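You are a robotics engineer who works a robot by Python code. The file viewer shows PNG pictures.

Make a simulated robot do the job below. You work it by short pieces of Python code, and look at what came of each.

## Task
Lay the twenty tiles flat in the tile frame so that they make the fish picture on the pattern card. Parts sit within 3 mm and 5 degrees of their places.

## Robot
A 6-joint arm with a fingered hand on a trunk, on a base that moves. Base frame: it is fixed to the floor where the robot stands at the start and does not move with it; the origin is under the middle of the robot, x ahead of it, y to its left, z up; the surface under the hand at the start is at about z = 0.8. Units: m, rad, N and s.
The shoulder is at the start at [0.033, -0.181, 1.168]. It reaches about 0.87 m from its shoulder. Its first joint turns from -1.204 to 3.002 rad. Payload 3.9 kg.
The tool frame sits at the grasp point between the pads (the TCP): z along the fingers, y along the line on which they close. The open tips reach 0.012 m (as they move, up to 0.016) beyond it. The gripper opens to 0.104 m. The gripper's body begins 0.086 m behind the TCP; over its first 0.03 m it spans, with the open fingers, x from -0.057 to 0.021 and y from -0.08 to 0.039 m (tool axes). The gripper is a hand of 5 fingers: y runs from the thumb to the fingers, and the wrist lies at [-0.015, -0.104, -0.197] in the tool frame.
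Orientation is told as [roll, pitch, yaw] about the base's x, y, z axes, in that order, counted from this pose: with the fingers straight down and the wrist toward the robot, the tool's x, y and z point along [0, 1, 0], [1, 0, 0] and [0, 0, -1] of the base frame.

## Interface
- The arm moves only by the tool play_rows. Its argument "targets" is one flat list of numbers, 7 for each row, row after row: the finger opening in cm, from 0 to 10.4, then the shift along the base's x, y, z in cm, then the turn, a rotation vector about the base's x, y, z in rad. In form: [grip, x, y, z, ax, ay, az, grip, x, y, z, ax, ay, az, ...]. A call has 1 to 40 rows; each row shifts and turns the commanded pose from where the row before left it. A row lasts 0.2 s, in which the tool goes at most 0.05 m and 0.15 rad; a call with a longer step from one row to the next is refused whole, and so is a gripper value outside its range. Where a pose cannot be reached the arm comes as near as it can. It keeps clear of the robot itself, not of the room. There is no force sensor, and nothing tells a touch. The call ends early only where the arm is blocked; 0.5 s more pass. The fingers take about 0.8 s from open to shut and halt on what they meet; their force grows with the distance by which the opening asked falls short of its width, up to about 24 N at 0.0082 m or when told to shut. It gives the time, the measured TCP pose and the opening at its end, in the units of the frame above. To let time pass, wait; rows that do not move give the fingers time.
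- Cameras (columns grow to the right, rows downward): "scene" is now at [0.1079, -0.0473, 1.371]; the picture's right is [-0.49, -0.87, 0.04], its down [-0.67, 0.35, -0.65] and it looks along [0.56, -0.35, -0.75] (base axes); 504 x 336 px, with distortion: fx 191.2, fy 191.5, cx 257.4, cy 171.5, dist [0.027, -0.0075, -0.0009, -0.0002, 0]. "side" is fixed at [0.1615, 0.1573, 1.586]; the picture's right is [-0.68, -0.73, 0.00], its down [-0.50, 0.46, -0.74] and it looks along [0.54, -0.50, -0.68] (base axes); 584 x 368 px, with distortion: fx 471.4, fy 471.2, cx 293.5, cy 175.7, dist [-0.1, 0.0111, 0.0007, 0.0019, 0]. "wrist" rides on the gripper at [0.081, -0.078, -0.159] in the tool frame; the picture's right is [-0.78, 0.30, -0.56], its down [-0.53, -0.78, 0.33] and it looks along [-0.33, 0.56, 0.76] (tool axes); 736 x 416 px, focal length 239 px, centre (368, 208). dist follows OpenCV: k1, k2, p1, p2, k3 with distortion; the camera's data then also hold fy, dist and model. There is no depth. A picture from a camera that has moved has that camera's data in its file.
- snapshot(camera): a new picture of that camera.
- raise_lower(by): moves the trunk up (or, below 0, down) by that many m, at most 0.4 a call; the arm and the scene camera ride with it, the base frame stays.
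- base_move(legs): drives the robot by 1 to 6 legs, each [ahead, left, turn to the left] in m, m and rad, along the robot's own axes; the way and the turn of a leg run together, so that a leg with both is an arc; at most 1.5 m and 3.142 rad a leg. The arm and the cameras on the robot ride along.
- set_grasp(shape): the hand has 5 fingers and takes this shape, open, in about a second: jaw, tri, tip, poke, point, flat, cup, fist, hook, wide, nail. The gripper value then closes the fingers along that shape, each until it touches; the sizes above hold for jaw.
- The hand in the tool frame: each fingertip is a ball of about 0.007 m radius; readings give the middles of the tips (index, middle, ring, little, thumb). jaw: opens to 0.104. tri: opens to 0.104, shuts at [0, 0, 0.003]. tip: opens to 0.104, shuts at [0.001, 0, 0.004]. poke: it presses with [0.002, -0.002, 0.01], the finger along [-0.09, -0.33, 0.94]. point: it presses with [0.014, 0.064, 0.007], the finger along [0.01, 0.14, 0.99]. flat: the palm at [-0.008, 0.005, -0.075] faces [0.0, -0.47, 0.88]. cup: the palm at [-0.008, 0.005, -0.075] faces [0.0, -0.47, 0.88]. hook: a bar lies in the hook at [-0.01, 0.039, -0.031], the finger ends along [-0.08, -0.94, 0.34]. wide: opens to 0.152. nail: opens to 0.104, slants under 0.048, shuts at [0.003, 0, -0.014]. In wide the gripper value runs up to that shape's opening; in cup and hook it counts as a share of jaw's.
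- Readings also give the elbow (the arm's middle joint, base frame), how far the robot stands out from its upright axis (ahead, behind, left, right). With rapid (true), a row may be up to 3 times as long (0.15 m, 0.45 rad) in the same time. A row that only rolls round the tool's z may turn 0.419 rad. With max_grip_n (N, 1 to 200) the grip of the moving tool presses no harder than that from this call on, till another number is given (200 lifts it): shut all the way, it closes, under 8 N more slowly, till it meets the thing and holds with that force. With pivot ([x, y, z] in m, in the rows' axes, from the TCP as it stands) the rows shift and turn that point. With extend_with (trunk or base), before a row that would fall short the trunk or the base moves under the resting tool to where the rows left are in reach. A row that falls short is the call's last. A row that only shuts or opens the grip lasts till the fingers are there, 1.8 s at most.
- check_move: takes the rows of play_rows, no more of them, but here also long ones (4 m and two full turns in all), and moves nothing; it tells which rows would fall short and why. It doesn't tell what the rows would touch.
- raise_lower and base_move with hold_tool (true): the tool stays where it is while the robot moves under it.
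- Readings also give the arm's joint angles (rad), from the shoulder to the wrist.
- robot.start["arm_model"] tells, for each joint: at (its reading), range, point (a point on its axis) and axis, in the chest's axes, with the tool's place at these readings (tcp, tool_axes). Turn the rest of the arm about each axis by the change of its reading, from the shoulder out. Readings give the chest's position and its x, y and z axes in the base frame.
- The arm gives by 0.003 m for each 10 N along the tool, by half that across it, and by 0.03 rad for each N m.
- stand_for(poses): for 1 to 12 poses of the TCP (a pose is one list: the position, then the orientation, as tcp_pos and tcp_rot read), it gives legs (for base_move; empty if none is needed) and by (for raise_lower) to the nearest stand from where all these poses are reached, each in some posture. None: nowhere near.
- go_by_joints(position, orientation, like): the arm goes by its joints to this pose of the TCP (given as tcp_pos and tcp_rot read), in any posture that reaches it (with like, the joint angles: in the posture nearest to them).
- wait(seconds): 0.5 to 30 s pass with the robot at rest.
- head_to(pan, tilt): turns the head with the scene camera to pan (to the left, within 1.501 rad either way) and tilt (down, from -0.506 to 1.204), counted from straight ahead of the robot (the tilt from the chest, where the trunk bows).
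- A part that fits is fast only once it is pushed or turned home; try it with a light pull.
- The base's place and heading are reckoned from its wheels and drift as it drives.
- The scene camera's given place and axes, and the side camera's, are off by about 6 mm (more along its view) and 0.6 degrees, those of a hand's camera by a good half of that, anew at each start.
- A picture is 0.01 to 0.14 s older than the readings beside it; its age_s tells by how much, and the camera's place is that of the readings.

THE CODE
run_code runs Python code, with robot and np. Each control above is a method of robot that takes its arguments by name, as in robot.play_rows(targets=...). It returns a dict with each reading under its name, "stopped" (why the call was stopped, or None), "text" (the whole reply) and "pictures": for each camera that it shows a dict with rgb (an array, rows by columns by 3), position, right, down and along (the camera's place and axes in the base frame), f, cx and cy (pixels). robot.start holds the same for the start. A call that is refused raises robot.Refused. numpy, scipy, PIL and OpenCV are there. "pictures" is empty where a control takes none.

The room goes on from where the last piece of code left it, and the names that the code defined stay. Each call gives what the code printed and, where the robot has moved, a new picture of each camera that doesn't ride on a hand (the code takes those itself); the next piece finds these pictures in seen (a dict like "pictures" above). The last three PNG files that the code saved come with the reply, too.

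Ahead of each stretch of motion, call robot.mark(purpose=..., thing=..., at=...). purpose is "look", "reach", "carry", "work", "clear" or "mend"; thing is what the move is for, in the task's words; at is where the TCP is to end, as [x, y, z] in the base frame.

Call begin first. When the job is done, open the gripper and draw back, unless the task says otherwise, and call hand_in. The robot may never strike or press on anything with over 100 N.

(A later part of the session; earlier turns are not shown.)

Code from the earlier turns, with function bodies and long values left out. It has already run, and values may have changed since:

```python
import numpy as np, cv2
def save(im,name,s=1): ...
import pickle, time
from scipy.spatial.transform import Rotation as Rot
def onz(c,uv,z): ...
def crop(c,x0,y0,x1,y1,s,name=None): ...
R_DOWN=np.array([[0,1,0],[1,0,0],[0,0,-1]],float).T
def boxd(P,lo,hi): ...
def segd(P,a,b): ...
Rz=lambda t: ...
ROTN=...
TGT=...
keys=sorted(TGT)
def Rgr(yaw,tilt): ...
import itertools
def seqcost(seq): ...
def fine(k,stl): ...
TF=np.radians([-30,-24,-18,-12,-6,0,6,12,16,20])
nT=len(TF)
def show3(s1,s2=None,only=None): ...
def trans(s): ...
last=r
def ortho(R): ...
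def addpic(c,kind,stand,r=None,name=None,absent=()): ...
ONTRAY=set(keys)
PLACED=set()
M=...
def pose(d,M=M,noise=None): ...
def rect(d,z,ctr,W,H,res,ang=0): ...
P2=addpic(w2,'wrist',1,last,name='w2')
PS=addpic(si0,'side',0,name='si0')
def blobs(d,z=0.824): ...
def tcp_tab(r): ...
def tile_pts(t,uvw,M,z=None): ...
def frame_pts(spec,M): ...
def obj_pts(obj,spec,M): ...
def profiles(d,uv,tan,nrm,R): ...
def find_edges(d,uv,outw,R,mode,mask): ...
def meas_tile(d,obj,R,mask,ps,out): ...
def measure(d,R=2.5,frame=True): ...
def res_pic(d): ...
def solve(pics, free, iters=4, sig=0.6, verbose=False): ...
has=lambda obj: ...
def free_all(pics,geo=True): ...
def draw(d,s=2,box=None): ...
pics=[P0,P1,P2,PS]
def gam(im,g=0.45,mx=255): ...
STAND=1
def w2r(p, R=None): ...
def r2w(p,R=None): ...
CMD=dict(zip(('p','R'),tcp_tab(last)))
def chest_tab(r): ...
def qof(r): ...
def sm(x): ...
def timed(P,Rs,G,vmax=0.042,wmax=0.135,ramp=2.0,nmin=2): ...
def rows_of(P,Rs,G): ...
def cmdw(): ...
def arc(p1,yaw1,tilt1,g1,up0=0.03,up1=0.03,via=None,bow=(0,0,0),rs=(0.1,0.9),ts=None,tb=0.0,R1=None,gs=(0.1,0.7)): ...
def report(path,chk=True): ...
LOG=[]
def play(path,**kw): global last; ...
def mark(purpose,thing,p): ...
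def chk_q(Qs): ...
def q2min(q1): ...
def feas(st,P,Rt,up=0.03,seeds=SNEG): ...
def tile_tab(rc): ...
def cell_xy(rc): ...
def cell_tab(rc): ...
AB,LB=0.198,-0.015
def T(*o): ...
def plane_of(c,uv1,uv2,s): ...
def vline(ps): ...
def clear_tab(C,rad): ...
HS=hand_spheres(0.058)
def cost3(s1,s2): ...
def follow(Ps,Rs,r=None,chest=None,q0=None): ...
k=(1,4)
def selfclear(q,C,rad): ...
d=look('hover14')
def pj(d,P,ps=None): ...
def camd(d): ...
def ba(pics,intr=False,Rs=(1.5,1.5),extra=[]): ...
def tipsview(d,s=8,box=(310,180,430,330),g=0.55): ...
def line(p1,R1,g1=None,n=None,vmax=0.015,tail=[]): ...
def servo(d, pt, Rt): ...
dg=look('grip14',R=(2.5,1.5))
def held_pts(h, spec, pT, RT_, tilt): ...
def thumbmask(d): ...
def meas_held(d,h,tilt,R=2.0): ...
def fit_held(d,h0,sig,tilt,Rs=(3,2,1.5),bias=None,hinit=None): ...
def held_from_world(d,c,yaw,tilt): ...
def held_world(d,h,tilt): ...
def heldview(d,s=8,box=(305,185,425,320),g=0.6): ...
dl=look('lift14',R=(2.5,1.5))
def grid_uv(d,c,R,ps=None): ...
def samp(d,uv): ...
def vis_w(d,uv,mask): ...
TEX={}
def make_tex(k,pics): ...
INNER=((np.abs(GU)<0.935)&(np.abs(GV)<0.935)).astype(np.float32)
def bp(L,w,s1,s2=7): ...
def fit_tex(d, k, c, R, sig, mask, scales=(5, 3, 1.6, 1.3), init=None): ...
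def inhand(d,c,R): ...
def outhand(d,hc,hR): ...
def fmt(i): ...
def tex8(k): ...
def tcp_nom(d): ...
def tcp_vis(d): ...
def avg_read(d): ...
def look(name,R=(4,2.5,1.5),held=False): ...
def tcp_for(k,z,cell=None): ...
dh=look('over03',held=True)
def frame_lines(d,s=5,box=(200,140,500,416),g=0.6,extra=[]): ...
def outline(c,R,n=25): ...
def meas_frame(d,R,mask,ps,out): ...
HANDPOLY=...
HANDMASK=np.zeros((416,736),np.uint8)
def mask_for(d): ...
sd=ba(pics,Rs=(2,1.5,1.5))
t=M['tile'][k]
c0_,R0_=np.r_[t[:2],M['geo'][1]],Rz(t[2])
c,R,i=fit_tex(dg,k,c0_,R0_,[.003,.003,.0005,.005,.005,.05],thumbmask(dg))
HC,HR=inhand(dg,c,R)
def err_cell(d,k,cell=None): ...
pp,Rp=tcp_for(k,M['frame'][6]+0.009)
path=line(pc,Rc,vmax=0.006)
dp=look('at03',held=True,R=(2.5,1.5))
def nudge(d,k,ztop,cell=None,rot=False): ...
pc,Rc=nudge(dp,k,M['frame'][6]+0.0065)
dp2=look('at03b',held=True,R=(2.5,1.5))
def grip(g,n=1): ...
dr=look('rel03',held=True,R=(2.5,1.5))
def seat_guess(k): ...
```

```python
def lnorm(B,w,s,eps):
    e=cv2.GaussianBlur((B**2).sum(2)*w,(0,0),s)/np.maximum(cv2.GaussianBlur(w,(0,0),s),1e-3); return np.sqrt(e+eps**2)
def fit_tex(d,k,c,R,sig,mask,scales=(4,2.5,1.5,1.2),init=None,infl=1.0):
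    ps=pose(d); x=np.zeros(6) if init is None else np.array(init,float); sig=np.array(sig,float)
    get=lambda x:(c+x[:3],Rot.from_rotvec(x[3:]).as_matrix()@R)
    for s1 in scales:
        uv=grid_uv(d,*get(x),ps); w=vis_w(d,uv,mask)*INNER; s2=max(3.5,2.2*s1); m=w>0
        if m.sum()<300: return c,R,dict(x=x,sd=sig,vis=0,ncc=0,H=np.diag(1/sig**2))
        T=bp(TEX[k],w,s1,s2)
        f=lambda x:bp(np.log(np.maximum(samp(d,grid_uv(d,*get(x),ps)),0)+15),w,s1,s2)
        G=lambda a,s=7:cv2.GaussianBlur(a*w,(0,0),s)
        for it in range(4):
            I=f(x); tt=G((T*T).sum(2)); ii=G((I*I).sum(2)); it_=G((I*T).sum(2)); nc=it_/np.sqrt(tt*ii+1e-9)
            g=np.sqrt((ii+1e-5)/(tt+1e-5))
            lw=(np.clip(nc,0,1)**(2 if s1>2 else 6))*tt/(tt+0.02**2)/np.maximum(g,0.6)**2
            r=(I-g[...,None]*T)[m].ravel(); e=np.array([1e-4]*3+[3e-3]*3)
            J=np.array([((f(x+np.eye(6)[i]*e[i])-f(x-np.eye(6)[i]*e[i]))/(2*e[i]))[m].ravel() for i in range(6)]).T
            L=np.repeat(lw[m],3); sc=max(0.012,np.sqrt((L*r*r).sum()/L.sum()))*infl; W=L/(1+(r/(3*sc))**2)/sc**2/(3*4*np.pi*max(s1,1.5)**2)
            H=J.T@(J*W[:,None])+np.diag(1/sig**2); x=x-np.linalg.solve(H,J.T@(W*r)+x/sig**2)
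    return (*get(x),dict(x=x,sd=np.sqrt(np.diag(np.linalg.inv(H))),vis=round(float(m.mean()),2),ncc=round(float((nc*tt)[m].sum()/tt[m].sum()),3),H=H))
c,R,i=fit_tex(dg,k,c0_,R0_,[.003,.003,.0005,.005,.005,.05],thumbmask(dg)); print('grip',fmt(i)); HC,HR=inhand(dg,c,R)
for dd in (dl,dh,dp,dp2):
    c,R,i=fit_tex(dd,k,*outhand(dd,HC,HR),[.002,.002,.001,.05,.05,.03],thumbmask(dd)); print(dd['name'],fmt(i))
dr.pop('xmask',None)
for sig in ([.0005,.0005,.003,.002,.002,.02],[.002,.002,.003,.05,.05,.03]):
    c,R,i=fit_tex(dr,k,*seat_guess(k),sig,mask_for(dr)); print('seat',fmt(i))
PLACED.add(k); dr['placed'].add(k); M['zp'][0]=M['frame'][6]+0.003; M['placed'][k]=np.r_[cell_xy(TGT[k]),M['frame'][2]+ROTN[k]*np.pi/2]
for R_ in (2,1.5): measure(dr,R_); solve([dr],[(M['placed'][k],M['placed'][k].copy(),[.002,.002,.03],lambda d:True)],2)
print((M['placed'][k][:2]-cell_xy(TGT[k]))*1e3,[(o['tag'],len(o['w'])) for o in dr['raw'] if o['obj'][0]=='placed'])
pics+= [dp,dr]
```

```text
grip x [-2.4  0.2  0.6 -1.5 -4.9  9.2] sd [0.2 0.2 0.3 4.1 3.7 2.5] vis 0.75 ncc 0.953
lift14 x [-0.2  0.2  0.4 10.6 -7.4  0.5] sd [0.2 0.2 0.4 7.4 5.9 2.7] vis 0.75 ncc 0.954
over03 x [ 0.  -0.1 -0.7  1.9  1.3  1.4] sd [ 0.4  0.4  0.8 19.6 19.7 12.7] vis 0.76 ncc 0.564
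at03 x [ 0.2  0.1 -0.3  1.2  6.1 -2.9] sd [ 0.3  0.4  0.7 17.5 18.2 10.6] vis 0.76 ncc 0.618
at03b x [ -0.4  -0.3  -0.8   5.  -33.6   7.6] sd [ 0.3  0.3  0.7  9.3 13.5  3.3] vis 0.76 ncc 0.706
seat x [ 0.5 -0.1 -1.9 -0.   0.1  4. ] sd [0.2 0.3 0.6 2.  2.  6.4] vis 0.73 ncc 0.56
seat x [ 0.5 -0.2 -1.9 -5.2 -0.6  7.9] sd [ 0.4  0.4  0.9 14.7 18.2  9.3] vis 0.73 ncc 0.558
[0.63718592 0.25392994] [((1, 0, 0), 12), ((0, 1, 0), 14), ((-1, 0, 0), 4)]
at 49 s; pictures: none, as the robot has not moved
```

```python
FA=M['frame'][2]
def cell_tab(rc): return np.r_[cell_xy(rc),0.830]
PF=np.array([tile_tab(kk) for kk in keys for y in range(4) for t in TF]+[cell_tab(TGT[kk]) for kk in keys for y in range(4) for t in TF])
RF=np.array([Rgr(y*np.pi/2+M['tile'][kk][2],t) for kk in keys for y in range(4) for t in TF]+[Rgr((y+ROTN[kk])*np.pi/2+FA,t) for kk in keys for y in range(4) for t in TF])
TB3={}; QB3={}; t0=time.time()
for psi in (0.45,0.595,0.7,0.8,0.9,1.0,1.1,1.2,1.3):
    for dz in (0.13,0.181):
        c_,q_=feas((AB,LB,psi,dz),PF,RF); TB3[(AB,LB,psi,dz)]=c_.reshape(2,20,4,nT); QB3[(AB,LB,psi,dz)]=q_.reshape(2,20,4,nT,6)
sts=list(TB3); n=len(sts); C2=np.array([[cost3(a,b) for b in sts] for a in sts]); CM=C2[np.arange(n),np.arange(n)]
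i0=sts.index((AB,LB,0.595,0.181))
for L in (1,2,3):
    b=sorted((seqcost((i0,)+s)[0]+trans((i0,)+s),(i0,)+s) for s in itertools.product(range(n),repeat=L))
    for c,s in b[:4]: print(round(c,1),[sts[i][2:] for i in s],list(seqcost(s)[2].values()),[kk for kk,x in zip(keys,seqcost(s)[1]) if x>40])
    print()
for psi in (0.595,0.8,1.0): print(psi); show3((AB,LB,psi,0.181))
```

```text
163.4 [(0.595, 0.181), (1.0, 0.181)] [] [(0, 1), (0, 4), (3, 0)]
210.5 [(0.595, 0.181), (0.9, 0.181)] [] [(0, 1), (0, 4), (2, 0), (3, 0)]
210.8 [(0.595, 0.181), (0.8, 0.181)] [] [(0, 0), (0, 1), (1, 2), (2, 0)]
214.8 [(0.595, 0.181), (0.7, 0.13)] [] [(0, 2), (1, 2), (2, 0), (3, 0)]

18.3 [(0.595, 0.181), (1.0, 0.181), (0.595, 0.13)] [(3, 0)] []
18.3 [(0.595, 0.181), (1.0, 0.181), (0.7, 0.181)] [(0, 1)] []
18.8 [(0.595, 0.181), (1.0, 0.181), (0.7, 0.13)] [(3, 0)] []
20.1 [(0.595, 0.181), (0.595, 0.13), (1.0, 0.181)] [] []

16.7 [(0.595, 0.181), (1.1, 0.181), (0.8, 0.181), (0.7, 0.181)] [(0, 0), (0, 1)] []
17.0 [(0.595, 0.181), (0.9, 0.181), (0.7, 0.181), (1.2, 0.181)] [(0, 1)] []
17.0 [(0.595, 0.181), (0.9, 0.181), (1.2, 0.181), (0.7, 0.181)] [(0, 1)] []
17.0 [(0.595, 0.181), (1.2, 0.181), (0.7, 0.181), (0.9, 0.181)] [(0, 1)] []

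0.595
(0, 0) (3, 2) -1 
(0, 1) (2, 3) 1 
(0, 2) (1, 1) 1 
(0, 3) (2, 4) 2 y1:-12(6)
(0, 4) (0, 4) 0 
(1, 0) (3, 1) 1 y1:-24(6)
(1, 1) (2, 0) 1 
(1, 2) (1, 3) 1 
(1, 3) (0, 2) 1 y0:-6(5),0(8); y3:12(53),16(49),20(46)
(1, 4) (0, 3) -1 y0:-12(13),-6(29),0(46),6(63),12(67),16(69),20(69); y1:-30(89),-24(96),-18(91),-12(79),-6(66),0(54),6(41),12(25),16(15)
(2, 0) (0, 0) 1 
(2, 1) (1, 0) 2 y1:0(73),6(83),12(85)
(2, 2) (1, 2) -1 y1:-12(112),-6(111),0(100),6(88),12(76),16(68),20(60); y2:-30(54)
(2, 3) (2, 2) -1 y1:-24(100),-18(110),-12(107),-6(102),0(97),6(87),12(76),16(69)
(2, 4) (3, 0) 0 y0:12(128),16(125),20(121); y1:-30(144),-24(145),-18(145),-12(147),-6(145),0(133),6(122),12(113),16(99)
(3, 0) (3, 3) 2 
(3, 1) (3, 4) 2 y1:20(4); y2:-30(27),-24(20)
(3, 2) (1, 4) 0 
(3, 3) (2, 1) 1 
(3, 4) (0, 1) 0 y1:-30(65),-24(60),-18(55),-12(50),-6(30),0(7)
0.8
(0, 0) (3, 2) -1 
(0, 1) (2, 3) 1 
(0, 2) (1, 1) 1 y1:-18(6),-12(6)
(0, 3) (2, 4) 2 y1:-30(11),-24(11),-18(10),-12(5)
(0, 4) (0, 4) 0 y3:20(6)
(1, 0) (3, 1) 1 y0:20(11); y1:-30(6),-24(6),-18(6),-12(6),-6(6)
(1, 1) (2, 0) 1 y0:0(19),6(27),12(35),16(43),20(49); y1:-30(41),-24(55),-18(73),-12(85),-6(83)
(1, 2) (1, 3) 1 
(1, 3) (0, 2) 1 y0:-6(5); y3:-6(13)
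(1, 4) (0, 3) -1 y0:-12(13),-6(29),0(46),6(63),12(67),16(69),20(69); y1:-30(90),-24(96),-18(91)
(2, 0) (0, 0) 1 
(2, 1) (1, 0) 2 y1:6(85),12(85),16(85),20(85); y2:-30(55)
(2, 2) (1, 2) -1 y1:-24(87),-18(105),-12(114)
(2, 3) (2, 2) -1 y0:12(80),16(90),20(101); y1:-30(89),-24(100),-18(109),-12(107); y3:6(31)
(2, 4) (3, 0) 0 y0:-12(86),-6(101),0(118),6(121),12(115),16(108); y1:12(113),16(99),20(85); y2:-30(53),-24(54),-18(54); y3:12(74)
(3, 0) (3, 3) 2 y1:12(7),16(7),20(7); y2:-30(26)
(3, 1) (3, 4) 2 
(3, 2) (1, 4) 0 
(3, 3) (2, 1) 1 y1:-24(20),-18(34),-12(51),-6(69),0(74)
(3, 4) (0, 1) 0 y0:12(105),16(99); y1:-18(55),-12(50),-6(30),0(6)
1.0
(0, 0) (3, 2) -1 y1:-30(6)
(0, 1) (2, 3) 1 
(0, 2) (1, 1) 1 y1:-18(6),-12(6)
(0, 3) (2, 4) 2 
(0, 4) (0, 4) 0 
(1, 0) (3, 1) 1 
(1, 1) (2, 0) 1 y1:-18(73),-12(85),-6(83),0(76),6(62),12(39),16(25)
(1, 2) (1, 3) 1 y1:12(19),16(14),20(12)
(1, 3) (0, 2) 1 
(1, 4) (0, 3) -1 y0:-12(13),-6(29)
(2, 0) (0, 0) 1 y1:6(5)
(2, 1) (1, 0) 2 y1:12(85),16(85),20(85); y2:-30(55),-24(56),-18(56),-12(57),-6(51)
(2, 2) (1, 2) -1 y1:-30(71)
(2, 3) (2, 2) -1 y0:-24(28),-18(36); y1:-30(98); y3:20(24)
(2, 4) (3, 0) 0 y0:-30(56),-24(66),-18(79),-12(96),-6(114); y2:0(56); y3:20(58)
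(3, 0) (3, 3) 2 
(3, 1) (3, 4) 2 
(3, 2) (1, 4) 0 
(3, 3) (2, 1) 1 y1:0(74),6(79),12(87),16(94),20(103); y2:-12(114),-6(112)
(3, 4) (0, 1) 0
at 49 s; pictures: none, as the robot has not moved
```

```python
print([np.array(x[2]['fingertips'])[1:4].round(3).tolist() for x in LOG[-3:]])
ch=camd(dh); print('junction',[onz(ch,np.array(uv)/2-.5,M['frame'][6]-0.0147)[0].round(4) for uv in ((2,528),(224,380),(500,195),(780,5))], M['tile'][(0,2)])
print('easel corner',onz(ch,np.array((709,291))/2-.5,0.81)[0].round(4))
def arc(p1,yaw1,tilt1,g1,v0=0.014,v1=0.0,up0=0.03,up1=0.035,bow=(0,0,0),rs=(0.05,0.95),tb=0.0,R1=None,gs=(0.2,0.8),start=None,wmax=0.14):
    p0,R0,y0,t0,g0=start or (*cmdw(),CMD['yaw'],CMD['tilt'],CMD['g']); s=np.linspace(0,1,161); p1=np.asarray(p1,float)
    a=p0+[0,0,v0]; b=p1+[0,0,v1]; c0=a+[0,0,up0]; c1=b+[0,0,up1]
    P=((1-s)**3)[:,None]*a+(3*s*(1-s)**2)[:,None]*c0+(3*s*s*(1-s))[:,None]*c1+(s**3)[:,None]*b
    P=P+(np.sin(np.pi*s)**2)[:,None]*np.asarray(bow,float)
    u=sm((s-rs[0])/(rs[1]-rs[0])); ut=sm((s-0.05)/0.9)
    yaw=y0+(yaw1-y0)*u; tl=t0+(tilt1-t0)*ut+tb*np.sin(np.pi*s)**2
    e0=Rot.from_matrix(Rgr(y0,t0).T@R0).as_rotvec(); e1=np.zeros(3) if R1 is None else Rot.from_matrix(Rgr(yaw1,tilt1).T@R1).as_rotvec()
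    Rs=Rot.from_euler('z',yaw[:,None]).as_matrix()@R_DOWN@Rot.from_euler('y',tl[:,None]).as_matrix()@Rot.from_rotvec(e0*(1-u)[:,None]+e1*u[:,None]).as_matrix()
    G=g0+(g1-g0)*sm((s-gs[0])/(gs[1]-gs[0]))
    vm=0.042
    # the vertical ends are run at half speed
    pre=p0+np.linspace(0,1,11)[:-1,None]*(a-p0); post=b+np.linspace(0,1,11)[1:,None]*(p1-b)
    P=np.vstack([pre,P,post]); Rs=np.concatenate([Rs[:1].repeat(10,0),Rs,Rs[-1:].repeat(10,0)]); G=np.r_[[G[0]]*10,G,[G[-1]]*10]
    dp_=np.linalg.norm(np.diff(P,axis=0),axis=1); dw=np.linalg.norm(Rot.from_matrix(Rs[1:]@Rs[:-1].transpose(0,2,1)).as_rotvec(),axis=1)
    dist=np.minimum(np.linalg.norm(P-p0,axis=1),np.linalg.norm(P-p1,axis=1))[1:]
    vloc=np.minimum(vm,0.009+dist*0.75); ang=np.cumsum(dw); wloc=np.minimum(wmax,0.06+0.5*np.minimum(ang,ang[-1]-ang))
    c=np.r_[0,np.cumsum(np.maximum(np.maximum(dp_/vloc,dw/wloc),1e-7))]; n=int(np.ceil(c[-1])); i=np.interp(np.arange(1,n+1)/n*c[-1],c,np.arange(len(c)))
    lo=np.minimum(i.astype(int),len(c)-2); fr=i-lo
    return dict(P=P[lo]*(1-fr[:,None])+P[lo+1]*fr[:,None],R=np.array([ortho(Rs[j]*(1-f)+Rs[j+1]*f) for j,f in zip(lo,fr)]),G=G[lo]*(1-fr)+G[lo+1]*fr,yaw=yaw1,tilt=tilt1)
ENV=('back','left','hose','rail','card','table')
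def judge(path,q0=None,chest=None):
    Q,E,cl=follow(path['P'],path['R'],q0=q0,chest=chest); env=np.min([cl[k] for k in ENV],0); qs=qof(last) if q0 is None else q0
    need=min(0.02,env[0]-0.001,env[-1]-0.001); dq=np.abs(np.diff(np.vstack([qs,Q]),axis=0)).max()
    mid=env[len(env)//4:-len(env)//4].min()
    bad=max(0,E.max()-4e-4)*100+max(0,need-env.min())*100+max(0,0.018-mid)*50+max(0,-cl['q2'].min())*10+max(0,-cl['cam'].min())*30+max(0,dq-0.42)*3
    return bad,Q,cl
def plan(p1,yaw1,tilt1,g1,q0=None,chest=None,**kw):
    C=[]
    for ba_ in (0,0.03,-0.03,0.06,-0.06,0.1):
      for bl in (0,-0.05,0.05):
        for bz in (0,0.04,0.08):
            for rs,cr in (((0.03,0.97),0),((0,0.65),.6),((0.35,1),.6),((0,0.45),1.2),((0.55,1),1.2)):
                for tb in (0,-0.2,0.2,-0.4): C.append((abs(ba_)*25+abs(bl)*25+bz*25+cr+abs(tb)*5,dict(bow=(ba_,bl,bz),rs=rs,tb=tb)))
    C.sort(key=lambda x:x[0]); best=None
    for cst,o in C[:500]:
        path=arc(p1,yaw1,tilt1,g1,**o,**kw); bad,Q,cl=judge(path,q0,chest)
        if best is None or bad<best[0]: best=(bad,path,Q,cl,o)
        if bad==0: break
    bad,path,Q,cl,o=best; path['Q']=Q; path['bad']=bad
    print('plan',o,'bad',round(bad,2),'rows',len(Q),{k:int(v.min()*1000) for k,v in cl.items()},'qend',Q[-1].round(2))
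    return path
def checked(path):
    n=len(path['G']); assert path['bad']<0.15,'no clean path'
    idx=np.arange(n) if n<=40 else np.linspace(0,n-1,40).round().astype(int)
    rows,_,_=rows_of(path['P'][idx],path['R'][idx],path['G'][idx]); tx=robot.check_move(targets=rows)['text']
    assert tx.startswith('every row'),tx
def run(path,**kw):
    checked(path); n=len(path['G'])
    if n<=40: r=play(path,**kw)
    else:
        h=n//2
        r=play(dict(P=path['P'][:h],R=path['R'][:h],G=path['G'][:h]),**kw); r=play(dict(path,P=path['P'][h:],R=path['R'][h:],G=path['G'][h:]),**kw)
    assert r['stopped'] is None,r['text']
    return r
OFFS=[]
def note_off(d):
    pv,Rv=tcp_vis(d); pc,Rc=r2w(*d['cmd']); OFFS.append((qof(d['r']),pv-pc,STAND,pv,d['name']))
def off_at(q):
    W=np.array([np.exp(-np.sum(((o[0]-q)/[.5,.5,.5,1.5,1.5,2])**2))*(1 if o[2]==STAND else 0.1)+1e-4 for o in OFFS]); return W@np.array([o[1] for o in OFFS])/W.sum()
for dd in (d,dg,dh,dp): note_off(dd)
def yaw_near(y,ref): return y+2*np.pi*np.round((ref-y)/(2*np.pi))
NAMES={(0,0):'shell-and-sand',(0,1):'fish chin',(0,2):'upper rear of the fish',(0,3):'mouth tip and seaweed',(0,4):'sun',(1,0):'starfish',(1,1):'lower tail and seaweed',(1,2):'fish eye',(1,3):'dorsal fin',(1,4):'two bubbles',(2,0):'tail tip and wave',(2,1):'upper tail and seaweed',(2,2):'fish back with stripe',(2,3):'yellow fin',(2,4):'left seaweed root',(3,0):'stones',(3,1):'right seaweed root',(3,2):'nose and bubbles',(3,3):'lower rear of the fish',(3,4):'big bubble and wave'}
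def tn(k): return 'tile: '+NAMES[k]
GZ=0.0010   # TCP over the tile's top at the grasp, untilted
def grasp_pose(k,y,tilt):
    t=M['tile'][k]; R=Rgr(y*np.pi/2+t[2],tilt)
    # the mean of the two tip middles, (-0.4,-0.7,4.05) mm in the tool, goes 3 mm under the top centre
    return np.r_[t[:2],M['geo'][1]-0.0030]-R@np.array([-0.0004,-0.0007,0.00405]),R
def plan_pick(k,y,tdeg,g=5.8,hov=0.022,**kw):
    tilt=np.radians(tdeg); p,R=grasp_pose(k,y,tilt); path=plan(p+[0,0,hov],y*np.pi/2+M['tile'][k][2],tilt,g,**kw)
    o=off_at(path['Q'][-1]); w=sm(np.linspace(0,1,len(path['G']))); path['P']=path['P']-w[:,None]*o
    CUR.update(k=k,y=y,tilt=tilt); return path
CUR={}
path=plan_pick((1,3),-1,12); print(path['P'].round(3))
```

```text
[[[-0.009, -0.002, -0.06], [-0.025, -0.005, -0.065], [-0.037, -0.006, -0.071]], [[-0.009, -0.002, -0.06], [-0.025, -0.005, -0.065], [-0.037, -0.006, -0.071]], [[-0.009, -0.004, -0.047], [-0.025, -0.007, -0.057], [-0.035, -0.008, -0.063]]]
junction [array([ 0.9185, -0.1696,  0.8063]), array([ 0.9182, -0.2222,  0.8063]), array([ 0.918 , -0.348 ,  0.8063]), array([ 0.919 , -0.7504,  0.8063])] [ 0.85944698  0.15108185 -0.03888769]
easel corner [ 0.8167 -0.3897  0.81  ]
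plan {'bow': (0, 0, 0), 'rs': (0.03, 0.97), 'tb': 0} bad 0 rows 11 {'back': 43, 'left': 118, 'hose': 53, 'rail': 75, 'card': 77, 'table': 130, 'q2': 76, 'cam': 71} qend [ 0.68 -0.16  0.6  -0.74 -1.6   2.41]
[[ 0.771 -0.273  0.841]
 [ 0.772 -0.25   0.854]
 [ 0.773 -0.21   0.861]
 [ 0.774 -0.169  0.865]
 [ 0.775 -0.127  0.868]
 [ 0.776 -0.086  0.869]
 [ 0.777 -0.044  0.869]
 [ 0.778 -0.003  0.868]
 [ 0.779  0.038  0.863]
 [ 0.779  0.062  0.857]
 [ 0.779  0.071  0.848]]
at 49 s; pictures: none, as the robot has not moved
```

```python
def clear_tab(C,rad):
    BW=M['tile'][(0,2)][0]+0.058; LW=M['tile'][(1,0)][1]+0.056; sa=BW-0.914
    d={'back':BW-C[...,0],'left':LW-C[...,1],
       'hose':np.minimum(boxd(C,(0.0,0.155,0.8),(0.47,0.5,1.26)),boxd(C,(0.0,0.30,0.8),(0.50,0.5,1.5))),
       'rail':np.minimum(segd(C,(0.853+sa,-0.268,1.076),(0.853+sa,-0.9,1.076))-0.011,segd(C,(0.853+sa,-0.288,1.076),(BW,-0.288,1.076))-0.023)}
    t=np.clip(((C[...,0]-0.619-sa)*0.149+(C[...,2]-0.8065)*0.265)/(0.149**2+0.265**2),0,1)
    near=np.stack([0.619+sa+0.149*t,np.minimum(C[...,1],-0.385),0.8065+0.265*t],-1)
    d['card']=np.linalg.norm(C-near,axis=-1)
    tb=boxd(C,(0.487,-2,0.7),(1,1,0.83)); tb[...,:len(HS)]=1
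    d['table']=tb
    return {k:(v-rad).min(-1) for k,v in d.items()}
_arc=arc
def arc(p1,yaw1,tilt1,g1,v0=0.017,v1=0.0,up0=0.03,up1=0.035,bow=(0,0,0),rs=(0.05,0.95),tb=0.0,R1=None,gs=(0.2,0.8),start=None,wmax=0.14):
    p0,R0,y0,t0,g0=start or (*cmdw(),CMD['yaw'],CMD['tilt'],CMD['g']); s=np.linspace(0,1,161); p1=np.asarray(p1,float)
    a=p0+[0,0,v0]; b=p1+[0,0,v1]; c0=a+[0,0,up0]; c1=b+[0,0,up1]
    P=((1-s)**3)[:,None]*a+(3*s*(1-s)**2)[:,None]*c0+(3*s*s*(1-s))[:,None]*c1+(s**3)[:,None]*b
    P=P+(np.sin(np.pi*s)**2)[:,None]*np.asarray(bow,float)
    u=sm((s-rs[0])/(rs[1]-rs[0])); ut=sm((s-0.05)/0.9)
    yaw=y0+(yaw1-y0)*u; tl=t0+(tilt1-t0)*ut+tb*np.sin(np.pi*s)**2
    e0=Rot.from_matrix(Rgr(y0,t0).T@R0).as_rotvec(); e1=np.zeros(3) if R1 is None else Rot.from_matrix(Rgr(yaw1,tilt1).T@R1).as_rotvec()
    Rs=Rot.from_euler('z',yaw[:,None]).as_matrix()@R_DOWN@Rot.from_euler('y',tl[:,None]).as_matrix()@Rot.from_rotvec(e0*(1-u)[:,None]+e1*u[:,None]).as_matrix()
    G=g0+(g1-g0)*sm((s-gs[0])/(gs[1]-gs[0]))
    pre=p0+np.linspace(0,1,11)[:-1,None]*(a-p0); post=b+np.linspace(0,1,11)[1:,None]*(p1-b)
    P=np.vstack([pre,P,post]); Rs=np.concatenate([Rs[:1].repeat(10,0),Rs,Rs[-1:].repeat(10,0)]); G=np.r_[[G[0]]*10,G,[G[-1]]*10]
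    dp_=np.linalg.norm(np.diff(P,axis=0),axis=1); dw=np.linalg.norm(Rot.from_matrix(Rs[1:]@Rs[:-1].transpose(0,2,1)).as_rotvec(),axis=1)
    dist=np.minimum(np.linalg.norm(P-p0,axis=1),np.linalg.norm(P-p1,axis=1))[1:]
    vloc=np.minimum(0.042,0.007+dist*0.55); ang=np.cumsum(dw); wloc=np.minimum(wmax,0.06+0.5*np.minimum(ang,ang[-1]-ang))
    c=np.r_[0,np.cumsum(np.maximum(np.maximum(dp_/vloc,dw/wloc),1e-7))]; n=int(np.ceil(c[-1])); i=np.interp(np.arange(1,n+1)/n*c[-1],c,np.arange(len(c)))
    lo=np.minimum(i.astype(int),len(c)-2); fr=i-lo
    return dict(P=P[lo]*(1-fr[:,None])+P[lo+1]*fr[:,None],R=np.array([ortho(Rs[j]*(1-f)+Rs[j+1]*f) for j,f in zip(lo,fr)]),G=G[lo]*(1-fr)+G[lo+1]*fr,yaw=yaw1,tilt=tilt1)
def go_pick(k,y,tdeg,**kw):
    path=plan_pick(k,y,tdeg,**kw); mark('reach',tn(k),grasp_pose(k,y,np.radians(tdeg))[0]); run(path)
    d=look('hov%d%d'%k); note_off(d); pics.append(d); CUR['hov']=d
    pg,Rg=grasp_pose(k,y,CUR['tilt']); print('to grasp mm',((pg-tcp_vis(d)[0])*1e3).round(1)); return d
def do_grasp():
    global HC,HR
    k=CUR['k']; d=CUR['hov']; make_tex(k,pics)
    pg,Rg=grasp_pose(k,CUR['y'],CUR['tilt']); pc,Rc=servo(d,pg,Rg); assert np.linalg.norm((pc-cmdw()[0])[:2])<0.007
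    r=play(line(pc,Rc,vmax=0.012,tail=[0.0]),max_grip_n=6); ONTRAY.discard(k)
    dg=look('grip%d%d'%k,R=(2.5,1.5),held=True); CUR['dg']=dg; note_off(dg)
    t=M['tile'][k]; c,R,i=fit_tex(dg,k,np.r_[t[:2],M['geo'][1]],Rz(t[2]),[.003,.003,.0005,.005,.005,.05],thumbmask(dg)); HC,HR=inhand(dg,c,R)
    ft=np.array(r['fingertips']); sep=ft[0,1]-ft[4,1]; pv,Rv=tcp_vis(dg)
    print('grip fit',fmt(i),'HC',(HC*1e3).round(1),'sep',round(sep*1e3,1),'tips under top',((c[2]-(pv+ft[[0,4]]@Rv.T)[:,2])*1e3).round(1))
    assert 0.055<sep<0.063 and i['ncc']>0.5
    return dg
def held_img(d,s=6,box=(300,190,430,320)): return frame_lines(d,s,box,extra=[outline(*outhand(d,HC,HR))])
k=(1,3); d=go_pick(k,-1,12); save(draw(d,2),'a.png')
```

```text
plan {'bow': (0, 0, 0), 'rs': (0.03, 0.97), 'tb': 0} bad 0 rows 13 {'back': 47, 'left': 118, 'hose': 53, 'rail': 74, 'card': 77, 'table': 125, 'q2': 75, 'cam': 71} qend [ 0.68 -0.16  0.6  -0.74 -1.6   2.41]
t 52.5 stopped None read-cmd mm [-1.9  0.6  1.8] mrad [-1.  4.  1.] grip 0.0584 tips [[0.1, 36.2, 4.6], [0.0, -37.0, 2.9]] chest z 1.3505
hov13 n 781 res 0.088 noise [ 1.5  4.2  0.4  0.5 -1.3 -0.2] vis-cmd [-0.3 -0.5  1.4] [-0.9  7.1  2.6]
to grasp mm [ -1.5   1.3 -21.7]
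at 53 s; pictures: scene, side, a.png
```

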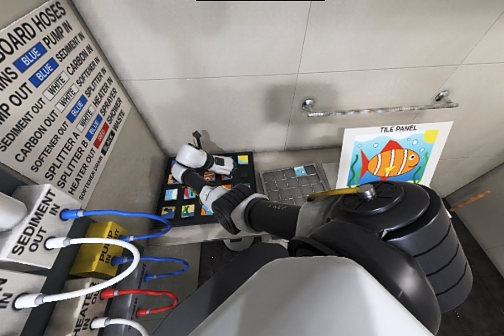

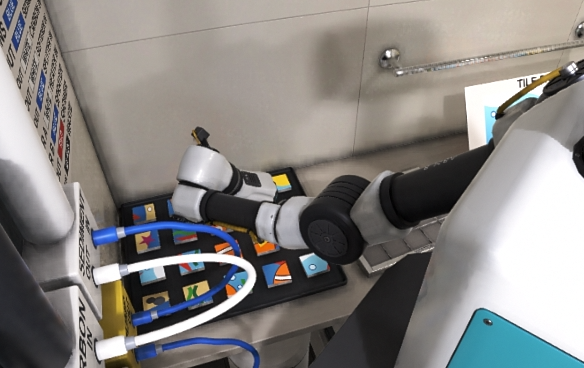

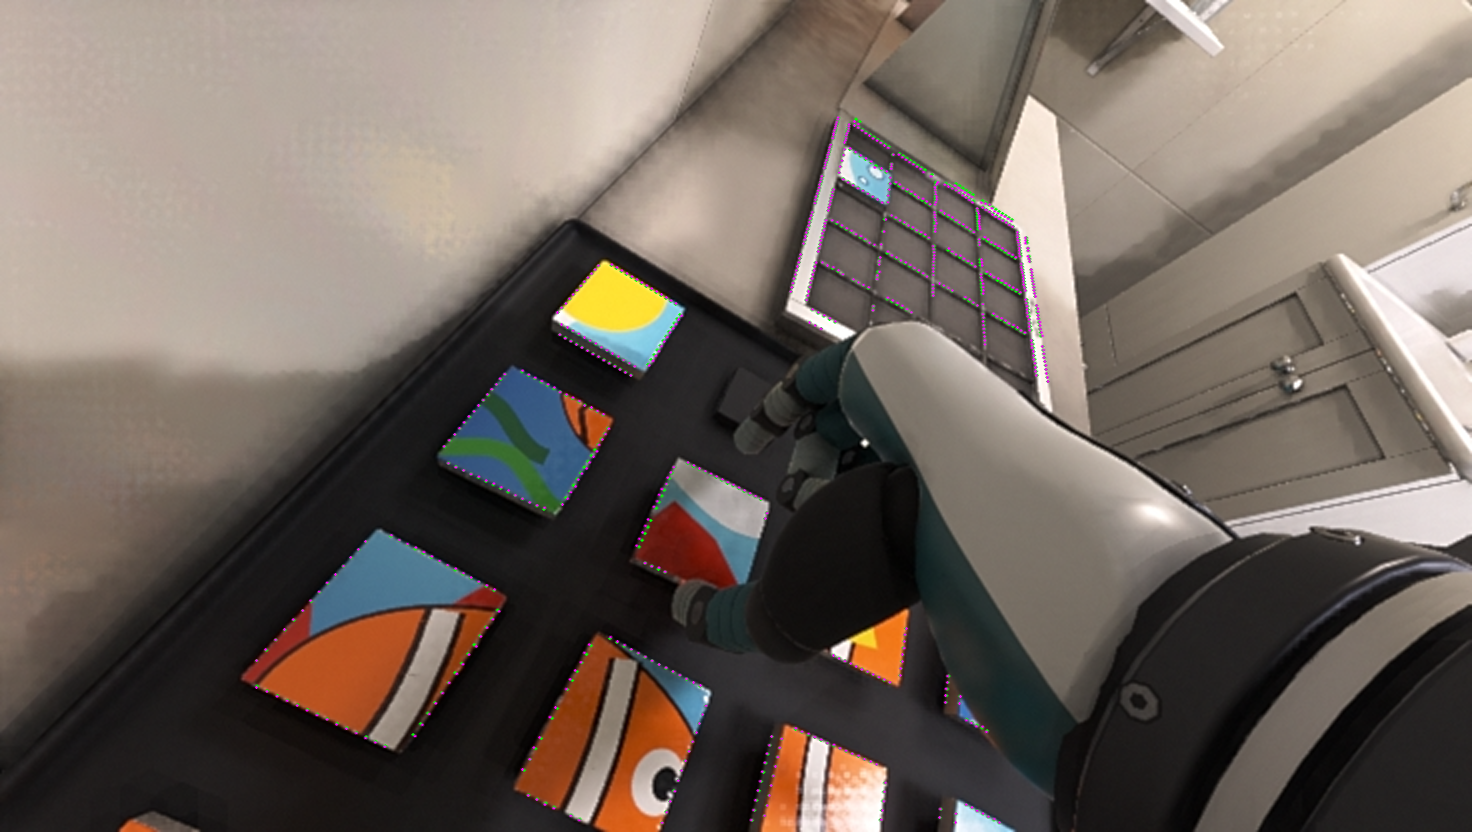

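```python
sd=ba(pics); print([round(sd[(id(M['ext']),i)]*1e3,2) for i in range(6)]); print((M['placed'][(1,4)][:2]-cell_xy((0,3)))*1e3)
dg=do_grasp()
def ztop_rest(): return M['zp'][0]
def release_z(k):
    # height of the held tile's top at which the fingertips just clear what lies beside the cell
    rr,cc=TGT[k]; y=(CUR['y']+ROTN[k])%2; nb=[(rr-1,cc),(rr+1,cc)] if y==0 else [(rr,cc-1),(rr,cc+1)]
    occ={TGT[p] for p in PLACED}; f=M['frame']
    zs=[ztop_rest() if n in occ else f[6] if not(0<=n[0]<4 and 0<=n[1]<5) else f[7]-0.0012 for n in nb]
    ft=np.array(last['fingertips'])[[0,4]]; drop=-((ft-HC)@HR[:,2])
    return max(zs)+drop.mean()+0.0072,zs
def plan_place(k,hov=0.007,**kw):
    z,zs=release_z(k); z=max(z+hov,ztop_rest()+0.0165); p,R=tcp_for(k,z); yaw=CUR['y']*np.pi/2+ROTN[k]*np.pi/2*CUR.get('sgn',1)+M['frame'][2]
    path=plan(p,yaw,CUR['tilt'],0,R1=R,**kw); o=off_at(path['Q'][-1]); w=sm(np.linspace(0,1,len(path['G']))); path['P']=path['P']-w[:,None]*o
    return path
print(release_z(k)); path=plan_place(k); print(path['P'].round(3))
save(held_img(dg),'a.png')
```

```text
geo [ 47.84 826.66   8.23   0.32] sd z 2.19 ext [ 3.5 -1.2 -1.2  0.4 -0.5  3. ] pix [-0.47 -0.05] [1.0005] stand {0: array([ 2.6, -0.5, -3.9]), 1: array([0., 0., 0.])}
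frame [ 687.25 -228.51  107.46   50.92   -0.64   11.53  820.46  819.09] zp [0.8239]
  si0 512 0.063 [0. 0. 0. 0. 0. 0.]
  hover14 711 0.052 [-0.3  0.4 -0.  -0.  -0.1 -0.3]
  grip14 615 0.056 [ 0.8  0.5 -0.4  0.1  0.8 -0.1]
  lift14 677 0.06 [-0.8  0.7 -1.  -0.1 -0.4 -0.1]
  over03 196 0.055 [0.2 0.2 0.2 0.  0.3 0.3]
  at03 167 0.044 [ 0.3 -0.5  0.4  0.3  0.2 -0.3]
  rel03 197 0.053 [ 0.1 -0.8  0.3 -0.5 -0.1  0. ]
  hov13 791 0.07 [ 0.4  2.9  0.3  0.1 -0.5 -0.3]
[np.float64(1.25), np.float64(1.11), np.float64(1.5), np.float64(1.15), np.float64(0.72), np.float64(1.78)]
[0.99368366 0.51102136]
t 54.7 stopped None read-cmd mm [-2.5  0.2  1.6] mrad [-5.  8.  4.] grip 0.0427 tips [[0.0, 27.3, 3.0], [-0.6, -31.4, 3.0]] chest z 1.3505
grip13 n 794 res 0.079 noise [-1.2 -1.4 -0.8  0.4  0.1  0.2] vis-cmd [-1.5  0.7  0.8] [-5.6  5.9  4. ]
grip fit x [0.1 1.4 0.1 0.6 0.4 0.5] sd [0.1 0.2 0.4 4.9 4.9 4. ] vis 0.74 ncc 0.932 HC [ 1.3 -1.7  0.7] sep 58.7 tips under top [2.4 2.7]
(np.float64(0.8302331245178934), [np.float64(0.8204584475166665), np.float64(0.8178856946551321)])
plan {'bow': (0, 0, 0), 'rs': (0.03, 0.97), 'tb': 0} bad 0 rows 16 {'back': 72, 'left': 120, 'hose': 54, 'rail': 113, 'card': 75, 'table': 120, 'q2': 55, 'cam': 32} qend [-0.42  0.84  1.65  0.49 -0.57  0.84]
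[[ 0.778  0.072  0.836]
 [ 0.778  0.066  0.85 ]
 [ 0.778  0.049  0.856]
 [ 0.777  0.026  0.86 ]
 [ 0.776  0.002  0.863]
 [ 0.775 -0.021  0.864]
 [ 0.774 -0.044  0.865]
 [ 0.773 -0.067  0.866]
 [ 0.772 -0.09   0.865]
 [ 0.771 -0.113  0.865]
 [ 0.77  -0.136  0.863]
 [ 0.769 -0.16   0.861]
 [ 0.768 -0.184  0.857]
 [ 0.768 -0.205  0.852]
 [ 0.767 -0.218  0.846]
 [ 0.767 -0.222  0.839]]
at 55 s; pictures: scene, side, a.png
```

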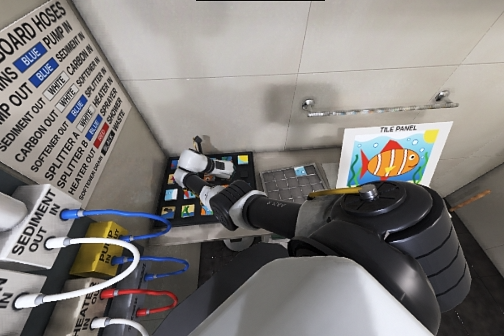

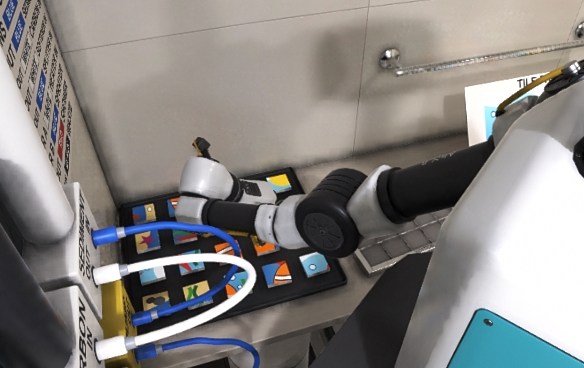

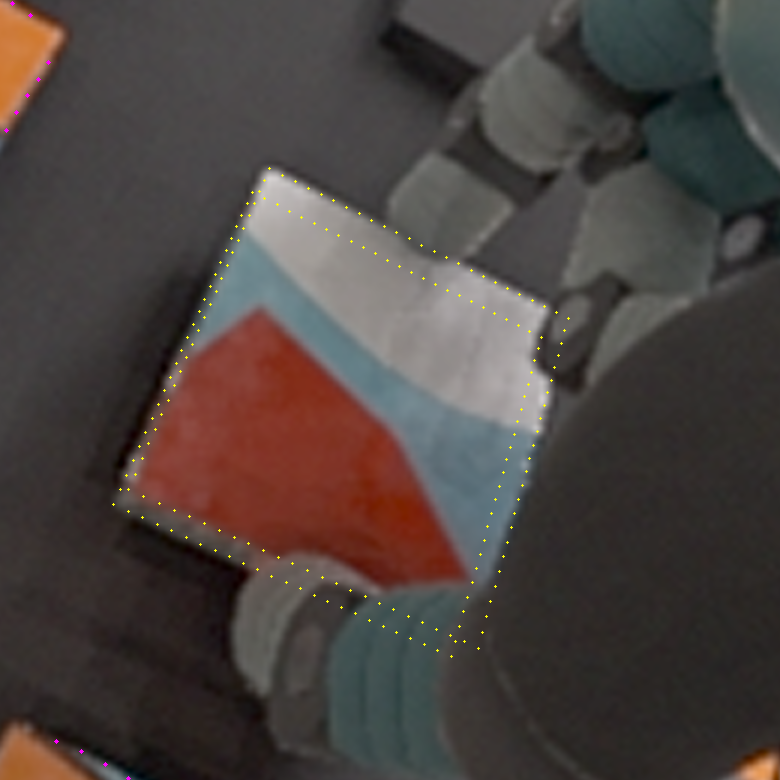

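```python
def refit_held(d,k):
    global HC,HR
    c,R,i=fit_tex(d,k,*outhand(d,HC,HR),[.001,.001,.0004,.03,.03,.02],thumbmask(d),scales=(2.5,1.5,1.2)); print('held',fmt(i)); 
    big=np.abs(i['x'][:3]).max()>0.0008 or np.abs(i['x'][3:]).max()>0.03
    return c,R,i,big
def go_place(k,path=None,**kw):
    path=path or plan_place(k,**kw); mark('carry',tn(k),tcp_for(k,release_z(k)[0])[0]); r=run(path)
    ft=np.array(r['fingertips']); assert ft[0,1]-ft[4,1]>0.055,'lost'
    d=look('over%d%d'%TGT[k],held=True); note_off(d); pics.append(d); CUR['over']=d; CUR['fit']=refit_held(d,k); err_cell(d,k); return d
def lower(k,dz=0.0):
    d=CUR['over']; z=release_z(k)[0]+dz; pp,Rp=tcp_for(k,z); pc,Rc=servo(d,pp,Rp); assert np.linalg.norm((pc-cmdw()[0])[:2])<0.007
    # leave small errors of turn alone: the wrist has some play
    rv=Rot.from_matrix(Rc@cmdw()[1].T).as_rotvec(); rv=np.sign(rv)*np.maximum(np.abs(rv)-0.003,0); Rc=Rot.from_rotvec(rv).as_matrix()@cmdw()[1]
    play(line(pc,Rc,vmax=0.006)); d=look('at%d%d'%TGT[k],held=True,R=(2.5,1.5)); CUR['at']=d; CUR['z']=z; refit_held(d,k); return d,err_cell(d,k)
dh=go_place(k,path); assert not CUR['fit'][3]
dp,(e,rv)=lower(k)
save(np.hstack([held_img(dh),held_img(dp)]),'a.png'); save(draw(dp,2),'b.png')
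```

```text
t 59.0 stopped None read-cmd mm [-0.6  1.1  2.3] mrad [-0. -2. -5.] grip 0.0421 tips [[0.0, 27.3, 3.0], [-0.6, -31.4, 3.0]] chest z 1.3521
over02 n 458 res 0.086 noise [ 2.2  0.  -1.   0.3 -0.1 -0.5] vis-cmd [-0.8  1.3  2.2] [ 1.1 -1.5 -3.7]
held x [ -0.3   0.2  -0.  -12.8 -10.1  -0.4] sd [ 0.2  0.1  0.3 16.5 13.4  7.9] vis 0.74 ncc 0.966
tile-cell (up,left) mm [1.21 0.51] top over rim 20.27 rot mrad [ 0.9 -1.6 -3.7]
t 60.0 stopped None read-cmd mm [-3.1  1.8  2.4] mrad [ 1. -2. -6.] grip 0.0421 tips [[0.0, 27.3, 3.0], [-0.6, -31.4, 3.0]] chest z 1.3521
at02 n 429 res 0.066 noise [1.4 0.3 1.3 1.5 0.5 1.1] vis-cmd [-1.1  2.9  3.3] [ 2.2 -0.4 -3.8]
held x [ -0.3   0.2  -0.  -13.7 -14.5  -1.1] sd [ 0.2  0.1  0.3 17.2 14.   7.8] vis 0.74 ncc 0.965
tile-cell (up,left) mm [-0.17  1.61] top over rim 10.94 rot mrad [ 2.2 -0.7 -3.1]
at 60 s; pictures: scene, side, a.png, b.png
```

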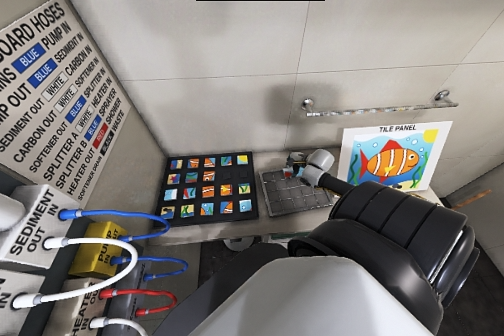

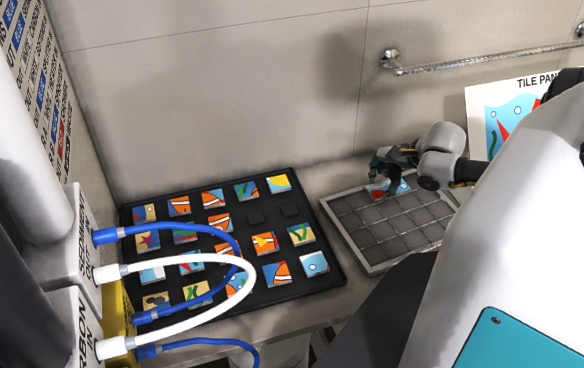

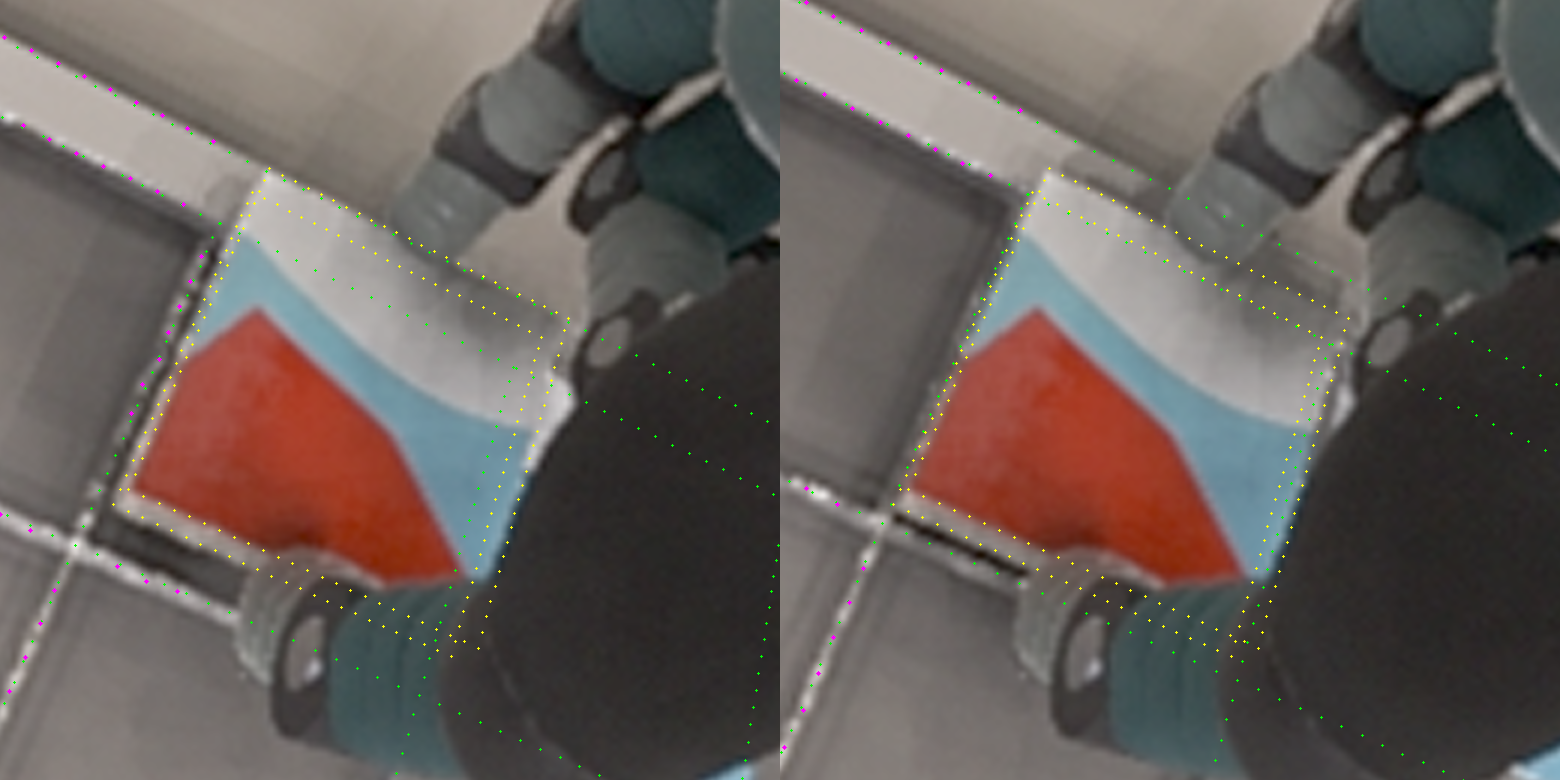

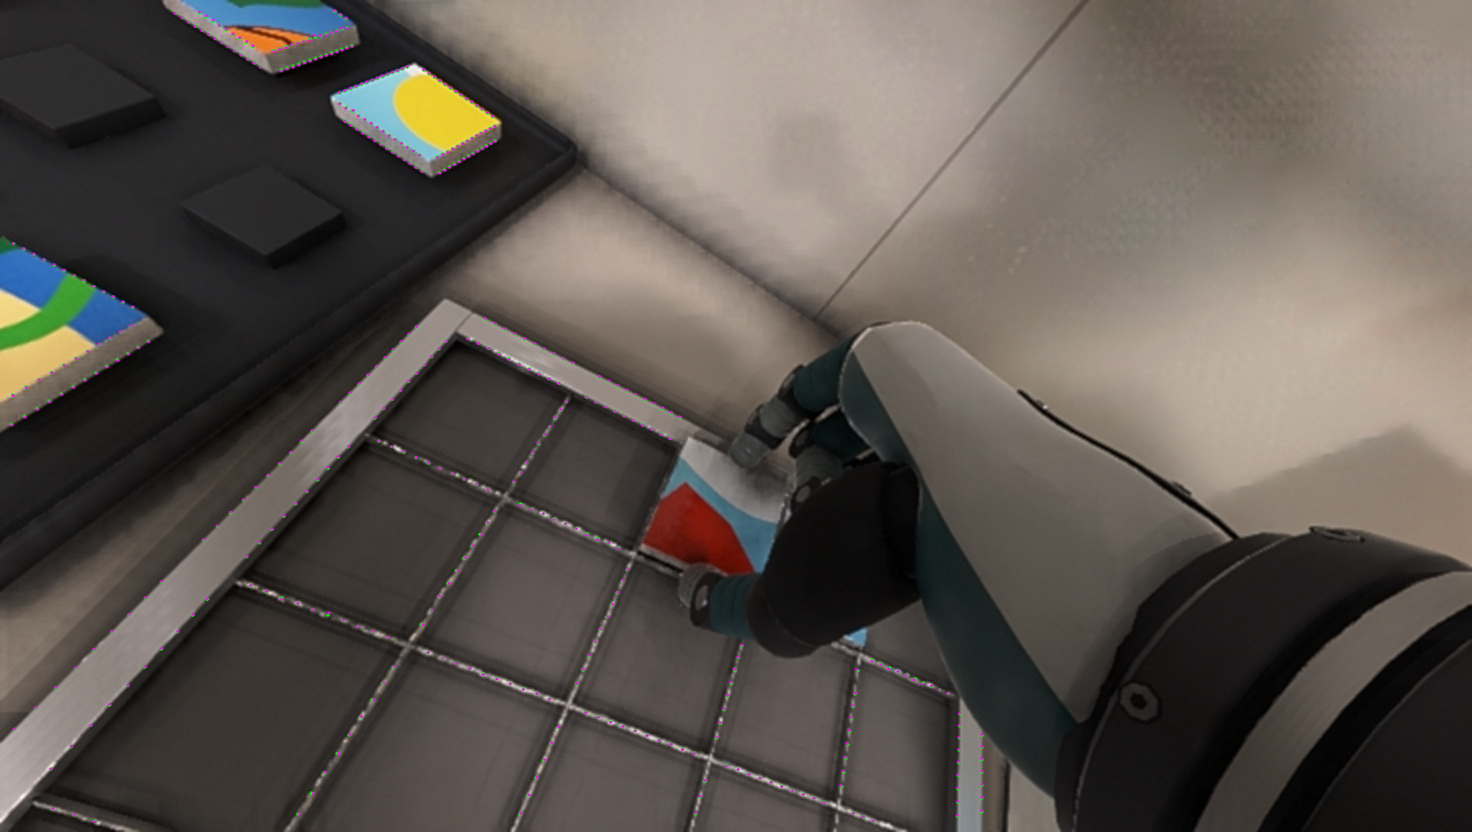

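```python
def accept(d,k):
    global HC,HR
    c,R,i,big=refit_held(d,k)
    if i['ncc']>0.8: HC,HR=inhand(d,c,R)
    return big
accept(dp,k); pics.append(dp); sd=ba(pics[-6:]+[P2,PS],Rs=(1.5,)) if False else None
e,rv=err_cell(dp,k)
def fix(k,dz=0.0):
    d=CUR['at']; pc,Rc=nudge(d,k,CUR['z']+dz); print('shift',((pc-cmdw()[0])*1e3).round(2)); play(line(pc,Rc,vmax=0.006))
    d=look('at%d%d+'%TGT[k],held=True,R=(2.5,1.5)); CUR['at']=d; accept(d,k); return d,err_cell(d,k)
dp,(e,rv)=fix(k,0.0003)
save(held_img(dp,8),'a.png')
```

```text
held x [ -0.3   0.2  -0.  -13.7 -14.5  -1.1] sd [ 0.2  0.1  0.3 17.2 14.   7.8] vis 0.74 ncc 0.965
tile-cell (up,left) mm [-0.44  1.87] top over rim 10.92 rot mrad [-13.  -13.6  -4.2]
shift [ 0.63 -1.81 -0.85]
t 60.7 stopped None read-cmd mm [-1.5  0.9  3.3] mrad [ 2. -2.  2.] grip 0.0421 tips [[0.0, 27.3, 3.0], [-0.6, -31.4, 3.0]] chest z 1.3522
at02+ n 425 res 0.085 noise [ 1.5  1.1 -2.3  0.6  1.6 -0.5] vis-cmd [-1.3  2.9  2.7] [ 2.3 -0.7  0.1]
held x [ 0.   0.   0.   0.4 -2.1  1.5] sd [ 0.2  0.1  0.3 16.6 13.6  7.7] vis 0.74 ncc 0.964
tile-cell (up,left) mm [-0.15 -0.01] top over rim 9.44 rot mrad [-12.7 -16.1   1.1]
at 61 s; pictures: scene, side, a.png
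```

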